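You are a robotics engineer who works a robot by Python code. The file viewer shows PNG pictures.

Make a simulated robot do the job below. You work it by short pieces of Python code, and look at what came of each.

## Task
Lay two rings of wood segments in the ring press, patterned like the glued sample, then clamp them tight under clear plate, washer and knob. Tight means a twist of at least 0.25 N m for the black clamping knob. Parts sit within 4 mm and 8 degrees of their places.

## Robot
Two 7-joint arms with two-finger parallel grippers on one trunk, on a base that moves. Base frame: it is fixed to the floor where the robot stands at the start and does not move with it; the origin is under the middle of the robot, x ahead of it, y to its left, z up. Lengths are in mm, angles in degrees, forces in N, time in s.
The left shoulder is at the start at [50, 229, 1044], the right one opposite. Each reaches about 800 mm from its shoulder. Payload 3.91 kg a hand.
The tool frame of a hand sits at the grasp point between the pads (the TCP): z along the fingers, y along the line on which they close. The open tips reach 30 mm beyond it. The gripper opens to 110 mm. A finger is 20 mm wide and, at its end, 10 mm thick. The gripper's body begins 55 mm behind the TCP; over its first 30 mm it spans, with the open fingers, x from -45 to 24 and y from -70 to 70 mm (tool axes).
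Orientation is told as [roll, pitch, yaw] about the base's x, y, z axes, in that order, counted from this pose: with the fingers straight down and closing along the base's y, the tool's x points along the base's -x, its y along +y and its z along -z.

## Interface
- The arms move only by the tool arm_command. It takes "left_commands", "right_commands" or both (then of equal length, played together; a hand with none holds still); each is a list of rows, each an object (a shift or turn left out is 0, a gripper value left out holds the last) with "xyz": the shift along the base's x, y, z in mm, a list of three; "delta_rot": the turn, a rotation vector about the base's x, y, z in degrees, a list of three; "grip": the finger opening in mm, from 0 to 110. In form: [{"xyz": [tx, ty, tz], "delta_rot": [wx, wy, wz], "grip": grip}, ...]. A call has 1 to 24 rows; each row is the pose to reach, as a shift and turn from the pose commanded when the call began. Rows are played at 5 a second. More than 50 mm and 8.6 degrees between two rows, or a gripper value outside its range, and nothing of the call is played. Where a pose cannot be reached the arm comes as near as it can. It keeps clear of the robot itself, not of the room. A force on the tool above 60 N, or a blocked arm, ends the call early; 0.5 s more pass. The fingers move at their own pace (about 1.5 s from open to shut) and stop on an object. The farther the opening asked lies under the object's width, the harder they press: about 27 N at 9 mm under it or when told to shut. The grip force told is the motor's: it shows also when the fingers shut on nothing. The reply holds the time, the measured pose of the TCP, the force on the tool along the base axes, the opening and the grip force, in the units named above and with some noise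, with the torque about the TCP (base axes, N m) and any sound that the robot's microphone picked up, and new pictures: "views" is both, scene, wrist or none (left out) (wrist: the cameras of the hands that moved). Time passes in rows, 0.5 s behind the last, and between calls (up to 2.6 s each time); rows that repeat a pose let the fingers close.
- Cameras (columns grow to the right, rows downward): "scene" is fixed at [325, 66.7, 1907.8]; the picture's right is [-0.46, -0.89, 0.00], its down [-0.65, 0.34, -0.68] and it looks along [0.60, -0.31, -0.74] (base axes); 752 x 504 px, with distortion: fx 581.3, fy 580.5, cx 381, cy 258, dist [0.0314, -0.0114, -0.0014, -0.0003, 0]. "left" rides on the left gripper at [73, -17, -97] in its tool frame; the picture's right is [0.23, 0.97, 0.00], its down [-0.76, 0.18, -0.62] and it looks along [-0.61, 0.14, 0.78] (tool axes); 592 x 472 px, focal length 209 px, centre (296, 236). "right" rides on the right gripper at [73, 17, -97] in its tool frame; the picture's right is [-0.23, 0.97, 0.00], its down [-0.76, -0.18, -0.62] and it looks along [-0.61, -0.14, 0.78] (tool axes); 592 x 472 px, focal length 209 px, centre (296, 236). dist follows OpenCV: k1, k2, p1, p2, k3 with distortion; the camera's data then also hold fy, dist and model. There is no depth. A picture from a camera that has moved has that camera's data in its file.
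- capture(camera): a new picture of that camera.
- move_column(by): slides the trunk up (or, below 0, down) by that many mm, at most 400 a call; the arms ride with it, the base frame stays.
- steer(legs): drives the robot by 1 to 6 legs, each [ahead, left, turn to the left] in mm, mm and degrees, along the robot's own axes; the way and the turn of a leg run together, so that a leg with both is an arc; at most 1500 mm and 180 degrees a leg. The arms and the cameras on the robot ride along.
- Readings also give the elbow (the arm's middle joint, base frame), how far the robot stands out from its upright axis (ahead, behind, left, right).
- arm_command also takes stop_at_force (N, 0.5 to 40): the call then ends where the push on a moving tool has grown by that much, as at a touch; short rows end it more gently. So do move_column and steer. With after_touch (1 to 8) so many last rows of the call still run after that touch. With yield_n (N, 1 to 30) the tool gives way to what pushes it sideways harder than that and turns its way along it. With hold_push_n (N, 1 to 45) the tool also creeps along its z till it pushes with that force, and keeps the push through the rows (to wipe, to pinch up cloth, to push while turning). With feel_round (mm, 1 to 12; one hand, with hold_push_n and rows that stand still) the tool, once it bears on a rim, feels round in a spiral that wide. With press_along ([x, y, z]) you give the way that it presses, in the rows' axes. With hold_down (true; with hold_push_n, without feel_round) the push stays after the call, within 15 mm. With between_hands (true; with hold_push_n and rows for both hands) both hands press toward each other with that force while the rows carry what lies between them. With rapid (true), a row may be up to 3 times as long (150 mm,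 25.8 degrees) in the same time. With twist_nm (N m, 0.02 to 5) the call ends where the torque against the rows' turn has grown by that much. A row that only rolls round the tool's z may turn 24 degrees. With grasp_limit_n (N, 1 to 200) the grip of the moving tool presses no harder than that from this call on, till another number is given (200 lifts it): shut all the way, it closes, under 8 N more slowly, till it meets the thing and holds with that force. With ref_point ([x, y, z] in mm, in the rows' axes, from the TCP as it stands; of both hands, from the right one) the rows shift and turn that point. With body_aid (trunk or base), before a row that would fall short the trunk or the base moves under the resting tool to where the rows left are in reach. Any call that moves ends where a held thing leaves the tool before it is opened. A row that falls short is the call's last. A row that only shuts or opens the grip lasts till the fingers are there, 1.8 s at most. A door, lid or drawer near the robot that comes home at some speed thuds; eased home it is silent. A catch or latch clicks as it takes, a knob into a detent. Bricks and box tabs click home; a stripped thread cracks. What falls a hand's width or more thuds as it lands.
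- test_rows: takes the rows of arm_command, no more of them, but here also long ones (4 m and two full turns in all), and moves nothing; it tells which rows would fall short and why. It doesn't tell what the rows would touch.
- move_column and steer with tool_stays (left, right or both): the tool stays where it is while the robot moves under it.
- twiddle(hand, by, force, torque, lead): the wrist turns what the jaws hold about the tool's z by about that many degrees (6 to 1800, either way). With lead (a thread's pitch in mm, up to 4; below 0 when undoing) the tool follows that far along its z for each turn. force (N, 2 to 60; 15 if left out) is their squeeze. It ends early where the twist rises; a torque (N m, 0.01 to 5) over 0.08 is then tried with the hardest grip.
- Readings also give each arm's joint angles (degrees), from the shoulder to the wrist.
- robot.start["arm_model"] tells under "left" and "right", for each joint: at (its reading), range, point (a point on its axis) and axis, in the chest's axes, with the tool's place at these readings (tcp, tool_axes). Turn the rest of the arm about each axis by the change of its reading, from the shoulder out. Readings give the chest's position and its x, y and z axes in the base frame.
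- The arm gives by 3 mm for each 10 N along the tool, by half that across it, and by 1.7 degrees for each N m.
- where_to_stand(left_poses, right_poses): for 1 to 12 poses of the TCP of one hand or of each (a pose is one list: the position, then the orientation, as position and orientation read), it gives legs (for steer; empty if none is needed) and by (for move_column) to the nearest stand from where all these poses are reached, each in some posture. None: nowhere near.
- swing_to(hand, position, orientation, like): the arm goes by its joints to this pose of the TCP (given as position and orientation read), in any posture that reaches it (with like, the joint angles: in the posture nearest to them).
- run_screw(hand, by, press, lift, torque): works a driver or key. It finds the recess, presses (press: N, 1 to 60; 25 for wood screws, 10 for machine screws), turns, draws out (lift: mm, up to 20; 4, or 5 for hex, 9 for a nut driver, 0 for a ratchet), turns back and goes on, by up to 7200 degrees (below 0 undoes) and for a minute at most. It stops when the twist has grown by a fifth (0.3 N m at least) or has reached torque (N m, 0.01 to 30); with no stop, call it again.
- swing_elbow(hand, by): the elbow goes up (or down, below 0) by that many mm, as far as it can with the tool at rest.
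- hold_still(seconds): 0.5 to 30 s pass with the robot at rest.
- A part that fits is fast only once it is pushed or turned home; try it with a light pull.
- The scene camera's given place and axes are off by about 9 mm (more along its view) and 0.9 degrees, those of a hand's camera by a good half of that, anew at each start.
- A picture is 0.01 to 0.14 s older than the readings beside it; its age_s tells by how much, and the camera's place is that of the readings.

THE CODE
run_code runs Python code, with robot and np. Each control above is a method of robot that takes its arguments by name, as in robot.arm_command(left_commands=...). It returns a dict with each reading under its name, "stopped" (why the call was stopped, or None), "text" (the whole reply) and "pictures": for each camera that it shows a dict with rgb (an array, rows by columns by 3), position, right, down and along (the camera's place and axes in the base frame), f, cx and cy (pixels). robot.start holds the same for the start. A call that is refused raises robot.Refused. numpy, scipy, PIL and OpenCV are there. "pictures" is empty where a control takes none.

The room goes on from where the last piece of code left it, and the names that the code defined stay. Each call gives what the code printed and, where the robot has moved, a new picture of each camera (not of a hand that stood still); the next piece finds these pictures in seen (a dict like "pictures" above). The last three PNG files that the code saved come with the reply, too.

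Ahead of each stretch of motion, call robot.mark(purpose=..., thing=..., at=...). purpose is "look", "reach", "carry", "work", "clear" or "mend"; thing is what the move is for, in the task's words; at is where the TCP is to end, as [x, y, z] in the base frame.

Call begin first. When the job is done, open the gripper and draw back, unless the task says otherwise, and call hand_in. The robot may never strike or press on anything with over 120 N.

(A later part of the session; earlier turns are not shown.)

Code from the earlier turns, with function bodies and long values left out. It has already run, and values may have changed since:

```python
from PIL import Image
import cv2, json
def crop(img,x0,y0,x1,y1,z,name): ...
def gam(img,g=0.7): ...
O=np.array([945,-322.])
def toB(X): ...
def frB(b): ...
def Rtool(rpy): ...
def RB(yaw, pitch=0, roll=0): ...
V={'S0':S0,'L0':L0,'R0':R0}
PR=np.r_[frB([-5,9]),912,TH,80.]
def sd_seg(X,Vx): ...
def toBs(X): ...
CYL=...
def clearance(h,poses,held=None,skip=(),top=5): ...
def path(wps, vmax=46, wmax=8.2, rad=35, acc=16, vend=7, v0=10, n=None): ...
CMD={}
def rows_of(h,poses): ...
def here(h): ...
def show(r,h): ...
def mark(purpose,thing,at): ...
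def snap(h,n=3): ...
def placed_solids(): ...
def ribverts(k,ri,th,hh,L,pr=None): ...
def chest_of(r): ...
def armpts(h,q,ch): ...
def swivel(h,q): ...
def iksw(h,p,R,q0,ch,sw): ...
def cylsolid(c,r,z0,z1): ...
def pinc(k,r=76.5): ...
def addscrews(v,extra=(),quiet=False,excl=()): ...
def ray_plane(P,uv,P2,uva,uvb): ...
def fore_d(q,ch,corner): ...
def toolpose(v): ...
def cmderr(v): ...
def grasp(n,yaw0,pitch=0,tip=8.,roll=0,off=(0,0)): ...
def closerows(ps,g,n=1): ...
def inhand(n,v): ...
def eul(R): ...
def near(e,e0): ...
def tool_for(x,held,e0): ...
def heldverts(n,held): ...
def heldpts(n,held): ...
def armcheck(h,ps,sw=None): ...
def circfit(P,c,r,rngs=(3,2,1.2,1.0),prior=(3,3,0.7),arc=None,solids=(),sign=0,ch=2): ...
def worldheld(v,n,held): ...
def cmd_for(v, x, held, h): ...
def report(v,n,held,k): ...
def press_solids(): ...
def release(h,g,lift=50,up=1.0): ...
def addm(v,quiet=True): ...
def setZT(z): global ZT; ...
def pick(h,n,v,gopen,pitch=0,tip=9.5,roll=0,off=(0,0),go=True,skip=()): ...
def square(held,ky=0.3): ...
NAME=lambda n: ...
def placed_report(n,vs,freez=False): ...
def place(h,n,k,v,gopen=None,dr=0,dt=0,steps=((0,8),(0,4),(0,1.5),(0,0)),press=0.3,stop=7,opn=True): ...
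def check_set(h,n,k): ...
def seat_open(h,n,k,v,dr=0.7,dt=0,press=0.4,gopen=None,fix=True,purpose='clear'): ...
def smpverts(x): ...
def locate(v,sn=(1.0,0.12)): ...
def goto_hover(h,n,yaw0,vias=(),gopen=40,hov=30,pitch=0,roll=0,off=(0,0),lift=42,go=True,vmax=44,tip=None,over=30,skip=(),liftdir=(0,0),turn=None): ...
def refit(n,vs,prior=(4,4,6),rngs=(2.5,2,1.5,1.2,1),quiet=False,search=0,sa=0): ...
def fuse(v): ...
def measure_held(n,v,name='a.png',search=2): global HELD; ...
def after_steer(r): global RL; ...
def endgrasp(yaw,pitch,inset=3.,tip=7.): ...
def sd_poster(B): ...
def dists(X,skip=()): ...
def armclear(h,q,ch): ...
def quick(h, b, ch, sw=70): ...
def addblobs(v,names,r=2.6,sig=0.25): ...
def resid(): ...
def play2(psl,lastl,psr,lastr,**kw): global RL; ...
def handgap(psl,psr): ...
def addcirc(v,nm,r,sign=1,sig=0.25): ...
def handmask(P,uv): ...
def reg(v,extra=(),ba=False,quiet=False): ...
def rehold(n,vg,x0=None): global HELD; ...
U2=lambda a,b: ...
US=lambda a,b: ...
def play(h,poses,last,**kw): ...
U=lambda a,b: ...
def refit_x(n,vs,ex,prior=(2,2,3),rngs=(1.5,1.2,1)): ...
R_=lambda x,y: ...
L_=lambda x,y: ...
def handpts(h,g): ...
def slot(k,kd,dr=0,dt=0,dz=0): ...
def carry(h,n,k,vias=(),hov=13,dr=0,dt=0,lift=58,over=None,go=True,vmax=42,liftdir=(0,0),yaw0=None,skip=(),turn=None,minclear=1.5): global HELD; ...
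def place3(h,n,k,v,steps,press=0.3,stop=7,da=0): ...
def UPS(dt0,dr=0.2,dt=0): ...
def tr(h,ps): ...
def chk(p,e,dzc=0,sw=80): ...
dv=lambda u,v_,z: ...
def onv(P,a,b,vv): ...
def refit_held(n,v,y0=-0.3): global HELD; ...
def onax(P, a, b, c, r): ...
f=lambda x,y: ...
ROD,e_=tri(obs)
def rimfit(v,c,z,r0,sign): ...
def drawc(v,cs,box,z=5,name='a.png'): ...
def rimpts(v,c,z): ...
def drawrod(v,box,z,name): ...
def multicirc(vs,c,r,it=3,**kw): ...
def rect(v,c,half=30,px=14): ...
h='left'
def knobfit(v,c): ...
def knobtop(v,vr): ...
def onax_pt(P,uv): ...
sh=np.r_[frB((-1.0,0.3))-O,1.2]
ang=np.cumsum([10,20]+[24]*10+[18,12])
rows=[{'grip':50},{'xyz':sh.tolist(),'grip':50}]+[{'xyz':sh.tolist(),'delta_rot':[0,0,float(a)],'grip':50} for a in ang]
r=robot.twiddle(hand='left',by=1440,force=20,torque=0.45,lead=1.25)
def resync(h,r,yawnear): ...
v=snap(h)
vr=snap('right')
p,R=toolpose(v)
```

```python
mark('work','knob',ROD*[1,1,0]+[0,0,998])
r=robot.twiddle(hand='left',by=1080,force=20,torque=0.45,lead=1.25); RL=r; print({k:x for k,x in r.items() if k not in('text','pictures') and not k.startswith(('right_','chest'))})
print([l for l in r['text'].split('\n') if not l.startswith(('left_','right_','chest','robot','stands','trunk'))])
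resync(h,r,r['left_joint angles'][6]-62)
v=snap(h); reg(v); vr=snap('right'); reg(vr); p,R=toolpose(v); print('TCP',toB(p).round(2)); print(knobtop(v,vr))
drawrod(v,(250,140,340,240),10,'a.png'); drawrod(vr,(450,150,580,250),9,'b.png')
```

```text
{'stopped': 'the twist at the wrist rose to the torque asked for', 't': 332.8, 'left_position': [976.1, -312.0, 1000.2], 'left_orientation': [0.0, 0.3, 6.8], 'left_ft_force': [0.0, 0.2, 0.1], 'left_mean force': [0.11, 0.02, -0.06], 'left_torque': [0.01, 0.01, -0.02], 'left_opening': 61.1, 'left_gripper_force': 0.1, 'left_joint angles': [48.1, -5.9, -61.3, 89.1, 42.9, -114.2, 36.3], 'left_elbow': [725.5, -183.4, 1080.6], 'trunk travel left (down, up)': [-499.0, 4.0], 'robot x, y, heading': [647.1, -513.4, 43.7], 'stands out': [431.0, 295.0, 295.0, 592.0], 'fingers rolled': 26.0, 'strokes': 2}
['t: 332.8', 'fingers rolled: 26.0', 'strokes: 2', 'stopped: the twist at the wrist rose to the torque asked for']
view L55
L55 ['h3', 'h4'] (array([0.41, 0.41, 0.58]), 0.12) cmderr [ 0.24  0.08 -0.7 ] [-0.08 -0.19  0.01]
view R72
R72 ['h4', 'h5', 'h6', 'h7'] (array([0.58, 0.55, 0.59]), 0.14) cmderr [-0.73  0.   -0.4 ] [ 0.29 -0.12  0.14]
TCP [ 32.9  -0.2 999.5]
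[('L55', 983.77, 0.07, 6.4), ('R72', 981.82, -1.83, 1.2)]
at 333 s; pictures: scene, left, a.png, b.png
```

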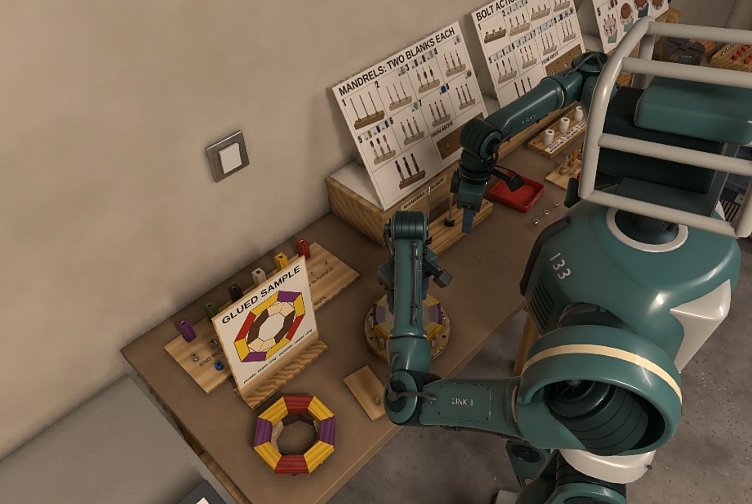

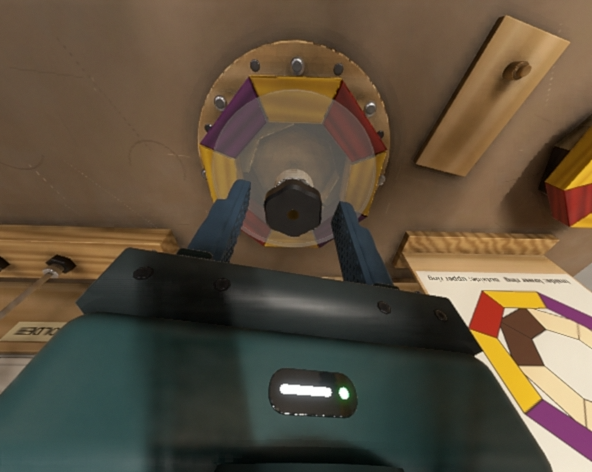

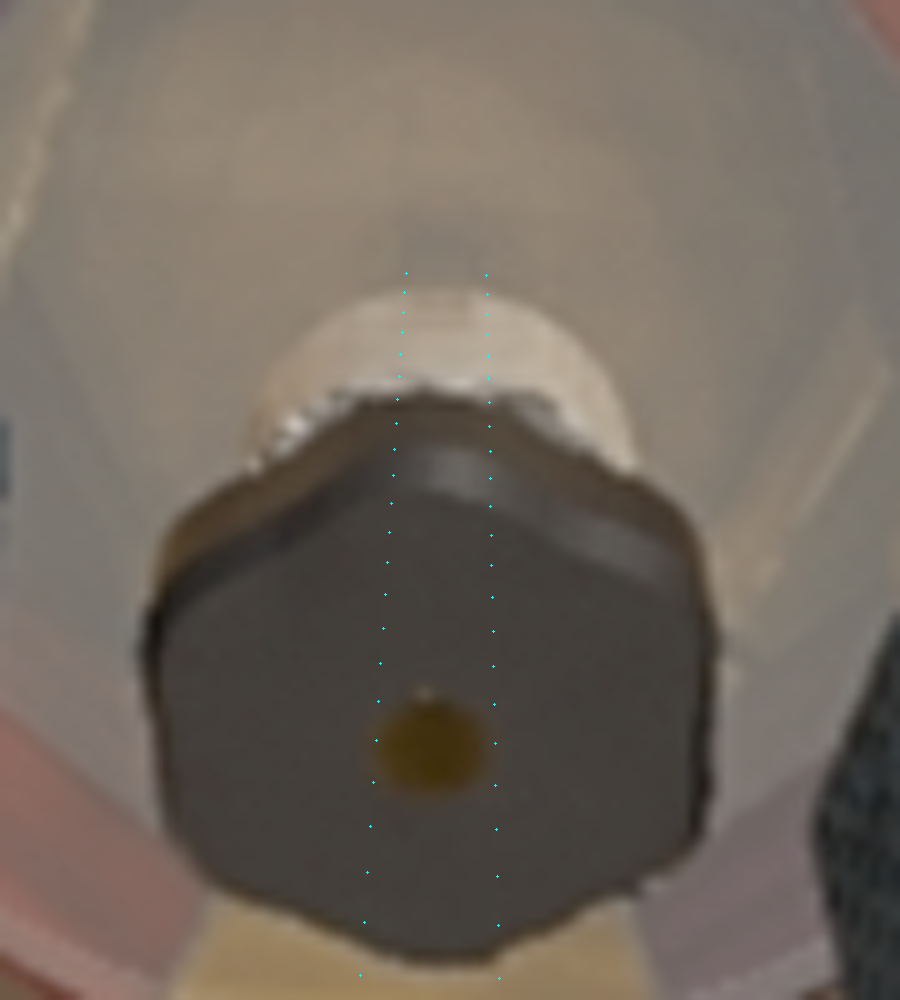

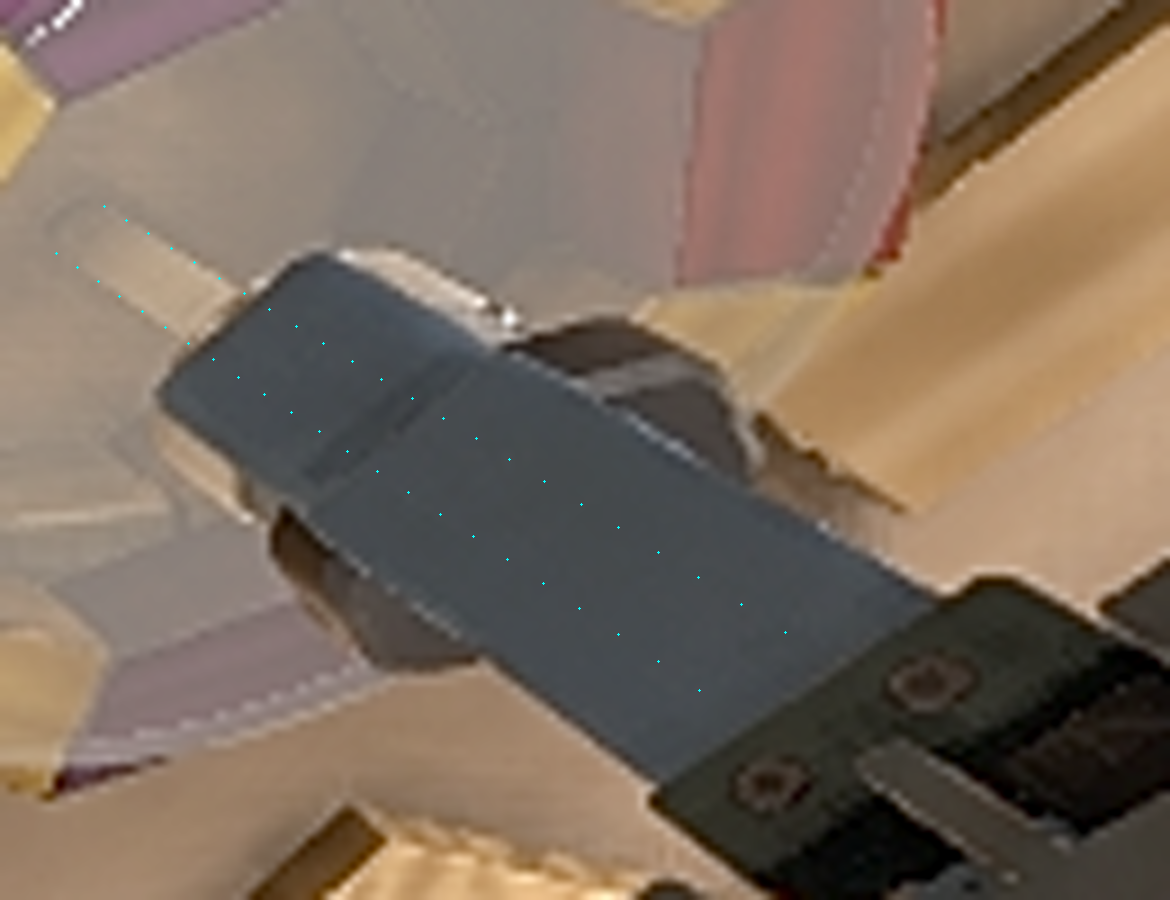

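```python
for vv,z in[('L51',994.8),('L52',987.5),('L53',987.5),('L54',983.7),('L55',983.7)]: print(vv,knobfit(vv,np.r_[ROD[:2],z]),'tool yaw',round(eul(toolpose(vv)[1])[0],1))
Image.fromarray(np.hstack([rect(vv,np.r_[ROD[:2],z],26,7) for vv,z in[('L53',987.5),('L54',983.7),('L55',983.7)]])).save('a.png')
Image.fromarray(np.hstack([rect(vv,np.r_[PR[:2],936.5],90,3) for vv in['L47','L55']])).save('b.png')
print(armclear('left',np.array(RL['left_joint angles']),chest_of(RL)),toBs(armpts('left',np.array(RL['left_joint angles']),chest_of(RL))).round(0))
```

```text
L51 (array([17.9,  0.1, -0.7,  0.6, -0.6]), 'lobe heading', np.float64(34.3), 76, np.float64(0.65)) tool yaw 96.0
L52 (array([17.1,  0.4, -0.3,  0.8, -0.6]), 'lobe heading', np.float64(36.0), 76, np.float64(1.26)) tool yaw 156.1
L53 (array([17.6,  0.3, -0.7,  0.5, -0.4]), 'lobe heading', np.float64(35.8), 105, np.float64(0.73)) tool yaw 96.4
L54 (array([17.1,  0.5,  0.3, -0.1, -0.8]), 'lobe heading', np.float64(26.0), 120, np.float64(1.33)) tool yaw 146.2
L55 (array([17.6, -0.6, -0.1, -0.5,  0.6]), 'lobe heading', np.float64(3.7), 119, np.float64(0.75)) tool yaw -11.4
{'fore': ('card', 149), 'elbow': ('card', 245), 'upper': ('card', 263)} [[-370.   84. 1279.]
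 [-397.  143. 1279.]
 [-331.  164. 1217.]
 [-164.  199. 1081.]
 [ -91.  139. 1107.]
 [  34.    1. 1190.]
 [  34.    1. 1135.]]
at 333 s; pictures: a.png, b.png
```

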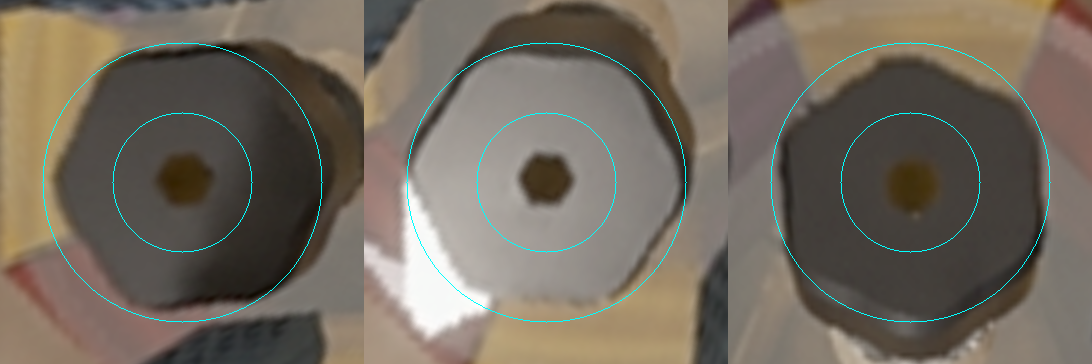

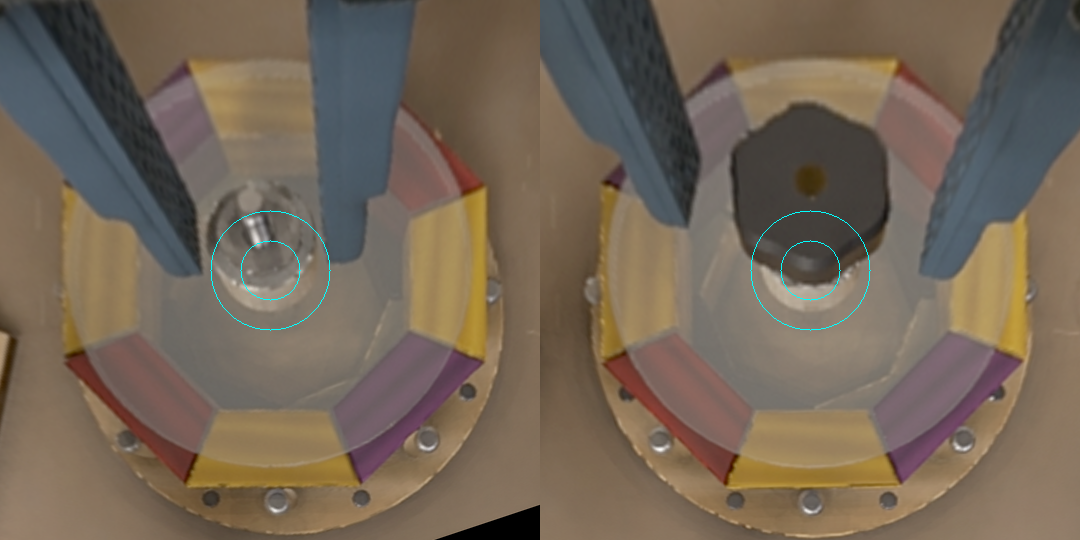

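```python
mark('work','knob',toolpose(v)[0])
sh=np.r_[frB((0.6,-0.1))-O,0].tolist()
rows=[{'xyz':sh,'delta_rot':[0,0,8],'grip':52},{'xyz':sh,'delta_rot':[0,0,15],'grip':46},{'xyz':sh,'delta_rot':[0,0,15],'grip':26},{'xyz':sh,'delta_rot':[0,0,15],'grip':26}]
rows+=[{'xyz':sh,'delta_rot':[0,0,15-a],'grip':26} for a in(1,2,3,4,4,4)]
r=robot.arm_command(left_commands=rows,twist_nm=0.7); RL=r
print(r['stopped'],[l for l in r['text'].split('\n') if l.startswith(('left_','sound','heard'))])
resync(h,r,0); CMD[h]['g']=26
v=snap(h); reg(v); print(knobfit(v,np.r_[ROD[:2],983.7]),eul(toolpose(v)[1]))
```

```text
None ['left_position: [976.9, -311.7, 1000.3]', 'left_orientation: [0.1, 0.1, 18.7]', 'left_ft_force: [0.3, 0.3, 0.1]', 'left_mean force: [-0.3, -0.32, 0.38]', 'left_torque: [-0.12, -0.09, 0.41]', 'left_opening: 39.9', 'left_gripper_force: 27.1', 'left_joint angles: [55.9, -2.5, -69.7, 89.0, 53.6, -107.6, 54.3]', 'left_elbow: [732.2, -154.6, 1111.7]']
view L56
L56 ['h4', 'h3'] (array([0.43, 0.42, 0.58]), 0.05) cmderr [ 0.59 -0.24 -0.49] [-0.03 -0.01 -0.01]
(array([17.6, -0.1, -0.5, -0.5,  0.6]), 'lobe heading', np.float64(3.1), 73, np.float64(0.52)) [ 0.5 -0.1  0.1]
at 336 s; pictures: scene, left
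```

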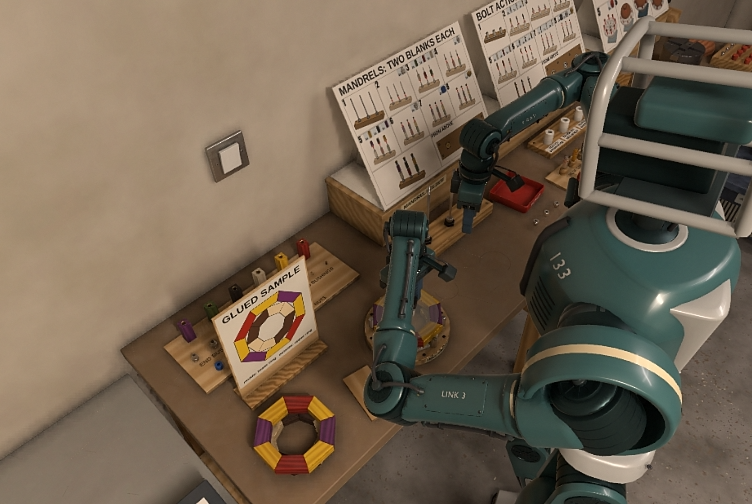

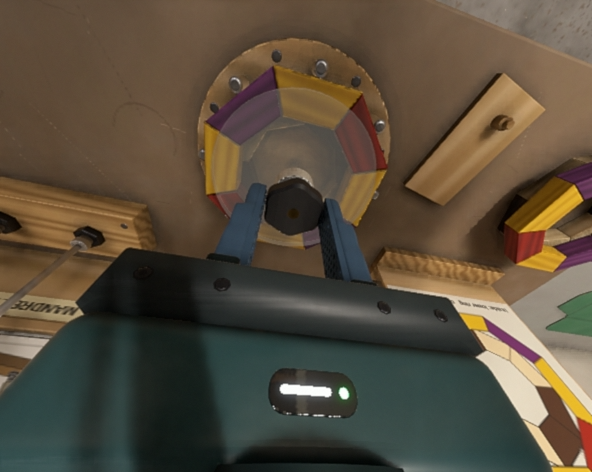

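```python
p0,e0,g=here(h); pend=frB((-22,205,1095)); e=np.array([8.,0,0])
CYL['knob']=((33.7,-0.3),21.5,984)
ps,last=path([(p0,e0,58),(p0+[0,0,48],e0,58,22),(pend,e,58)],vmax=40)
ps=[(p0,RB(*e0),58)]+ps; print(len(ps),clearance(h,ps),armcheck(h,ps))
mark('clear','knob',pend); r=play(h,ps,last)
v=snap(h); reg(v); vr=snap('right'); reg(vr)
crop(gam(V[vr]['rgb']),380,80,570,250,6,'a.png'); crop(gam(V[v]['rgb']),0,0,220,200,5,'b.png')
sc=robot.capture(camera='scene')['pictures']['scene']; crop(gam(sc['rgb']),200,150,590,490,3,'c.png')
```

```text
11 [('knob', (7.4, 1)), ('hub', (16.3, 0)), ('rod', (24.7, 0)), ('plate', (26.2, 0)), ('yellow1', (33.3, 0))] ('arm', {'fore': ('card', 147), 'elbow': ('card', 221), 'upper': ('card', 239)}, 'ikerr', 0, 'q end', array([  63.,   31.,  -56.,  111.,   73., -115.,   52.]), 'sw', 120)
t 338.6 stop None B [ -21.8  206.6 1094.2] d [-0.3  1.6 -0.8] rpy [-0.1  0.1  7.1] F [-0.1, -0.3, 0.0] open 57.8 gf 0.1 q [76.2, 36.4, -72.6, 110.2, 82.7, -102.2, 53.0] elbow [-238.4  404.2 1227.2] chest z 1278.5
   >> left joints allow a turn about the tool's z of: [220.0, -120.0]
view L57
L57 ['h2', 'h3', 'h4'] (array([0.6 , 0.55, 0.71]), 0.17) cmderr [ 0.03  0.24 -1.51] [-0.16  0.1  -0.91]
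view R73
R73 ['h4', 'h5', 'h6', 'h7'] (array([0.58, 0.56, 0.6 ]), 0.21) cmderr [-0.77 -0.04 -0.47] [ 0.3  -0.13  0.15]
at 339 s; pictures: scene, left, a.png, b.png, c.png
```

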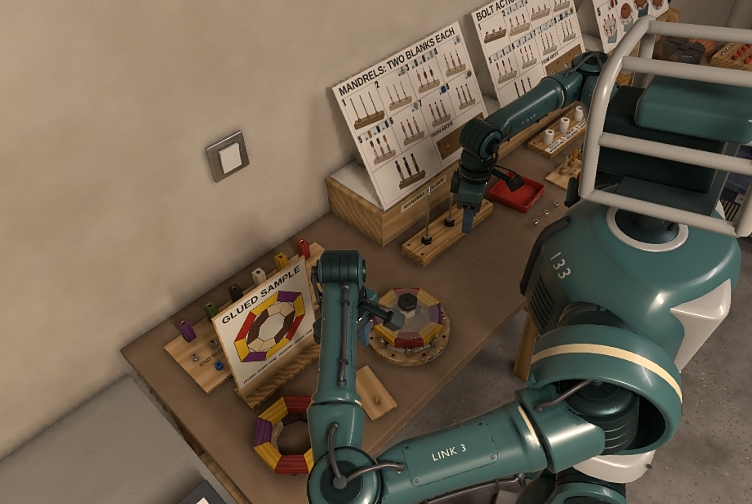

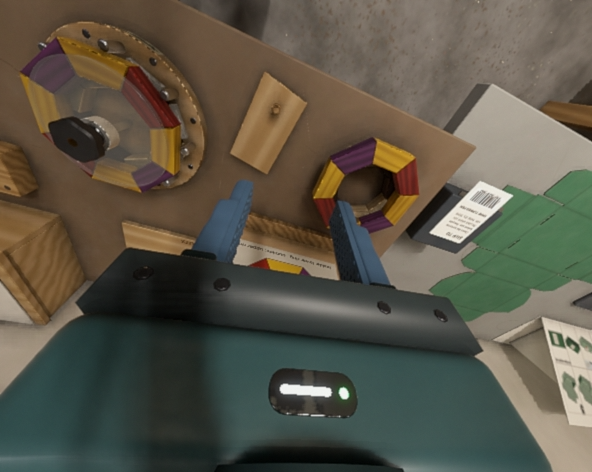

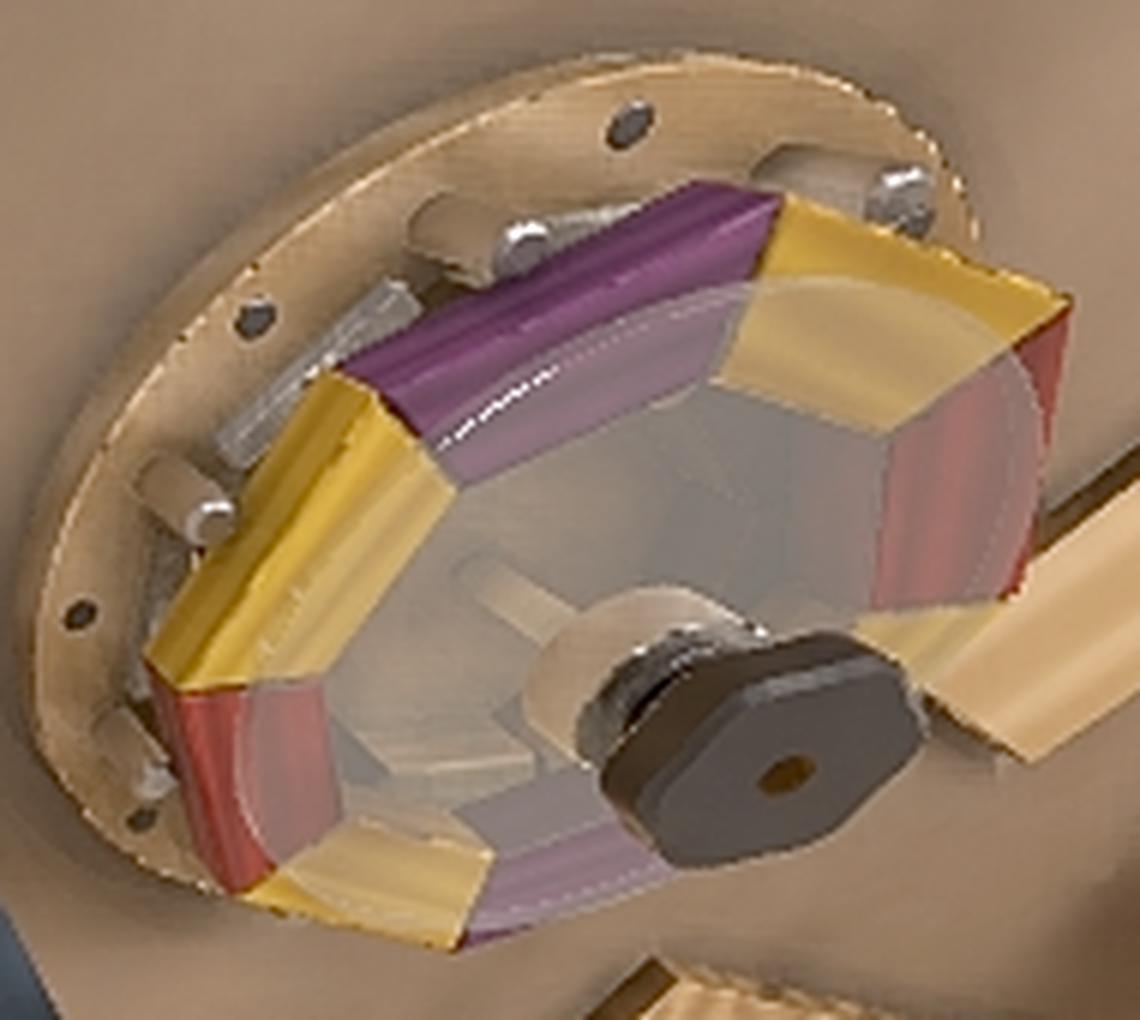

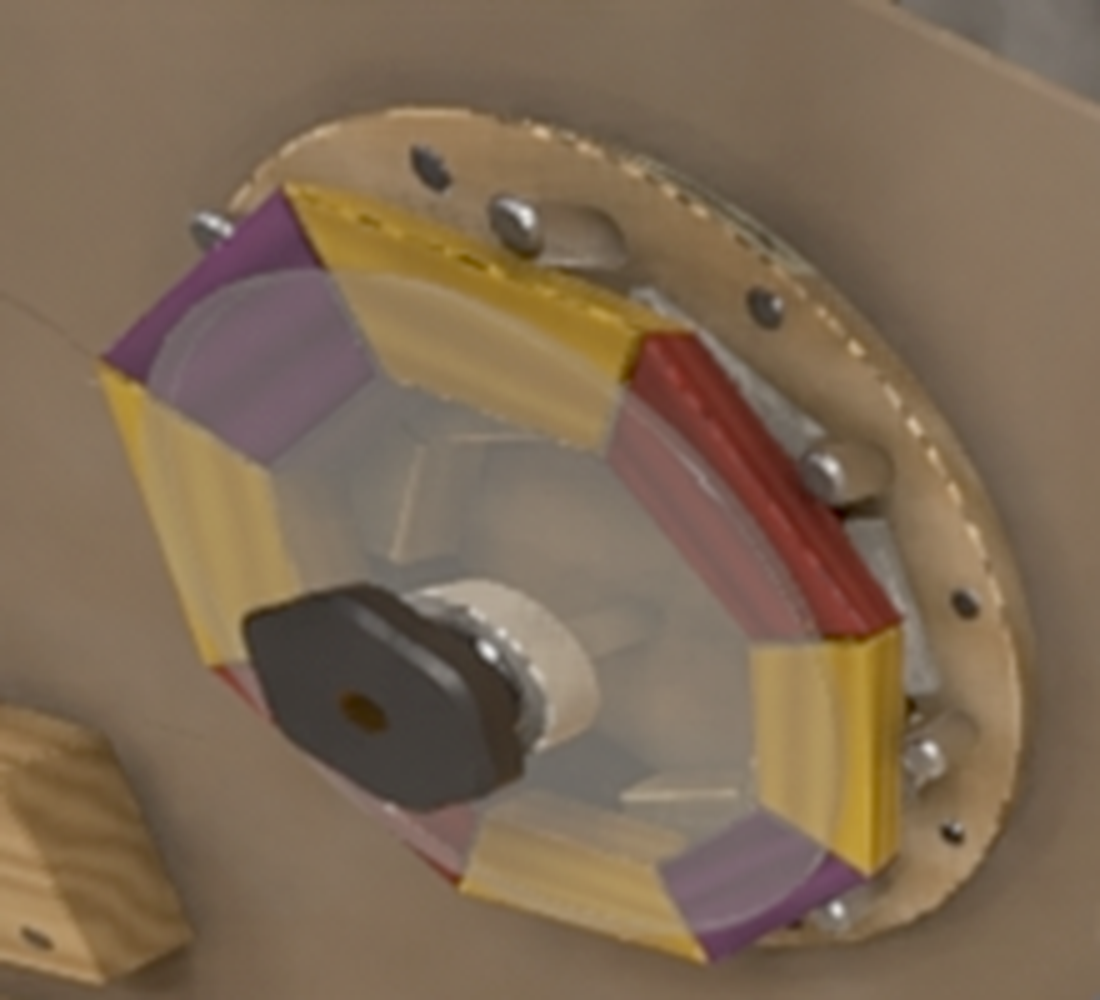

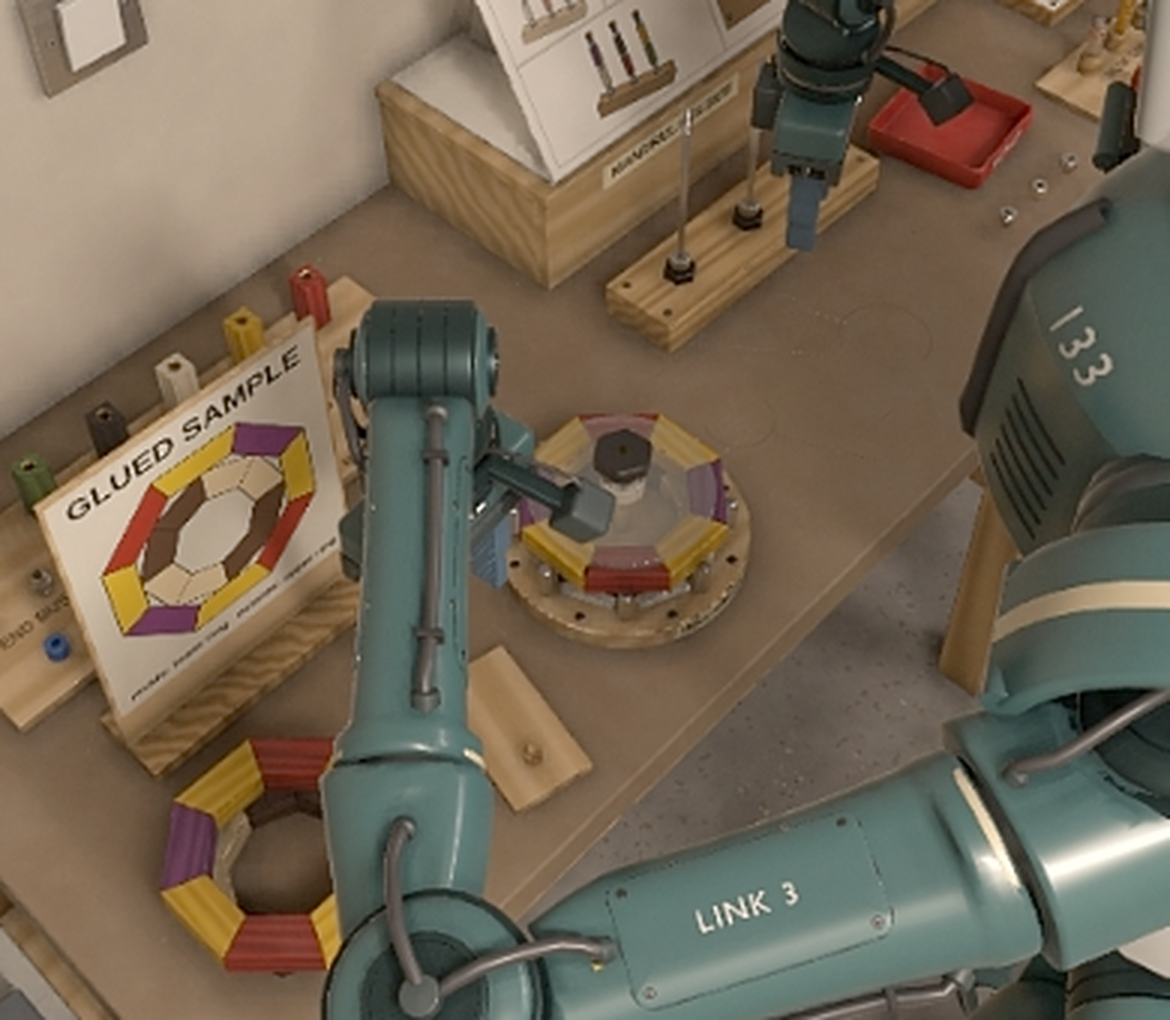

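```python
print('knob',knobfit(vr,np.r_[ROD[:2],983.7]),knobfit(v,np.r_[ROD[:2],983.7]))
for m in['yellow2','purple2','yellow1','red2','yellow4','purple1','yellow3','red1']: placed_report(m,[v,vr])
s0=robot.start['pictures']['scene']['rgb']
Image.fromarray(np.hstack([cv2.resize(gam(x)[90:490,150:610],None,fx=1.5,fy=1.5,interpolation=cv2.INTER_CUBIC) for x in(s0,sc['rgb'])])).save('a.png')
```

```text
knob (array([17.3, -0.1, -1.1, -0.6,  0.5]), 'lobe heading', np.float64(4.7), 120, np.float64(1.28)) (array([17.9, -1.2,  1.2, -0.3,  0.6]), 'lobe heading', np.float64(1.1), 117, np.float64(1.48))
yellow2 slot 0 dr,dt,dz,da [-0.32 -0.02 -0.   -0.27] sd [0.16 0.23 0.01 0.68] (32, 0.1)
purple2 slot 1 dr,dt,dz,da [ 0.41 -0.3  -0.    0.34] sd [0.46 0.33 0.01 0.96] (28, 0.18)
yellow1 slot 2 dr,dt,dz,da [-0.62 -0.3  -0.    0.28] sd [0.26 0.16 0.01 0.64] (35, 0.13)
red2 slot 3 dr,dt,dz,da [-0.07  0.27 -0.    0.54] sd [0.17 0.23 0.01 0.66] (44, 0.22)
yellow4 slot 4 dr,dt,dz,da [ 0.53  0.32 -0.    0.69] sd [0.08 0.15 0.01 0.24] (44, 0.09)
purple1 slot 5 dr,dt,dz,da [ 0.54  0.23 -0.    0.53] sd [0.2  0.17 0.01 0.37] (41, 0.14)
yellow3 slot 6 dr,dt,dz,da [ 0.53 -0.4  -0.    0.19] sd [0.19 0.17 0.01 0.59] (45, 0.16)
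red1 slot 7 dr,dt,dz,da [ 0.42  0.64 -0.   -0.64] sd [0.26 0.37 0.01 0.62] (33, 0.13)
at 339 s; pictures: a.png
```

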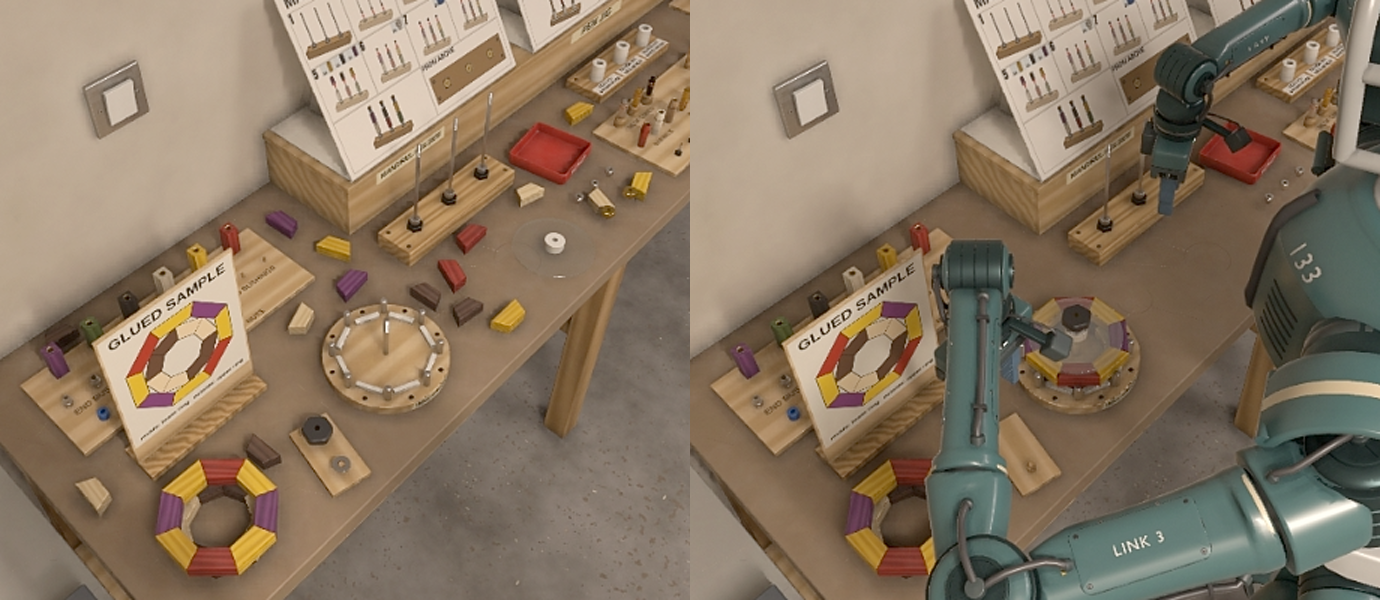

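Request:
hand_in()

```text
Handed in.
```

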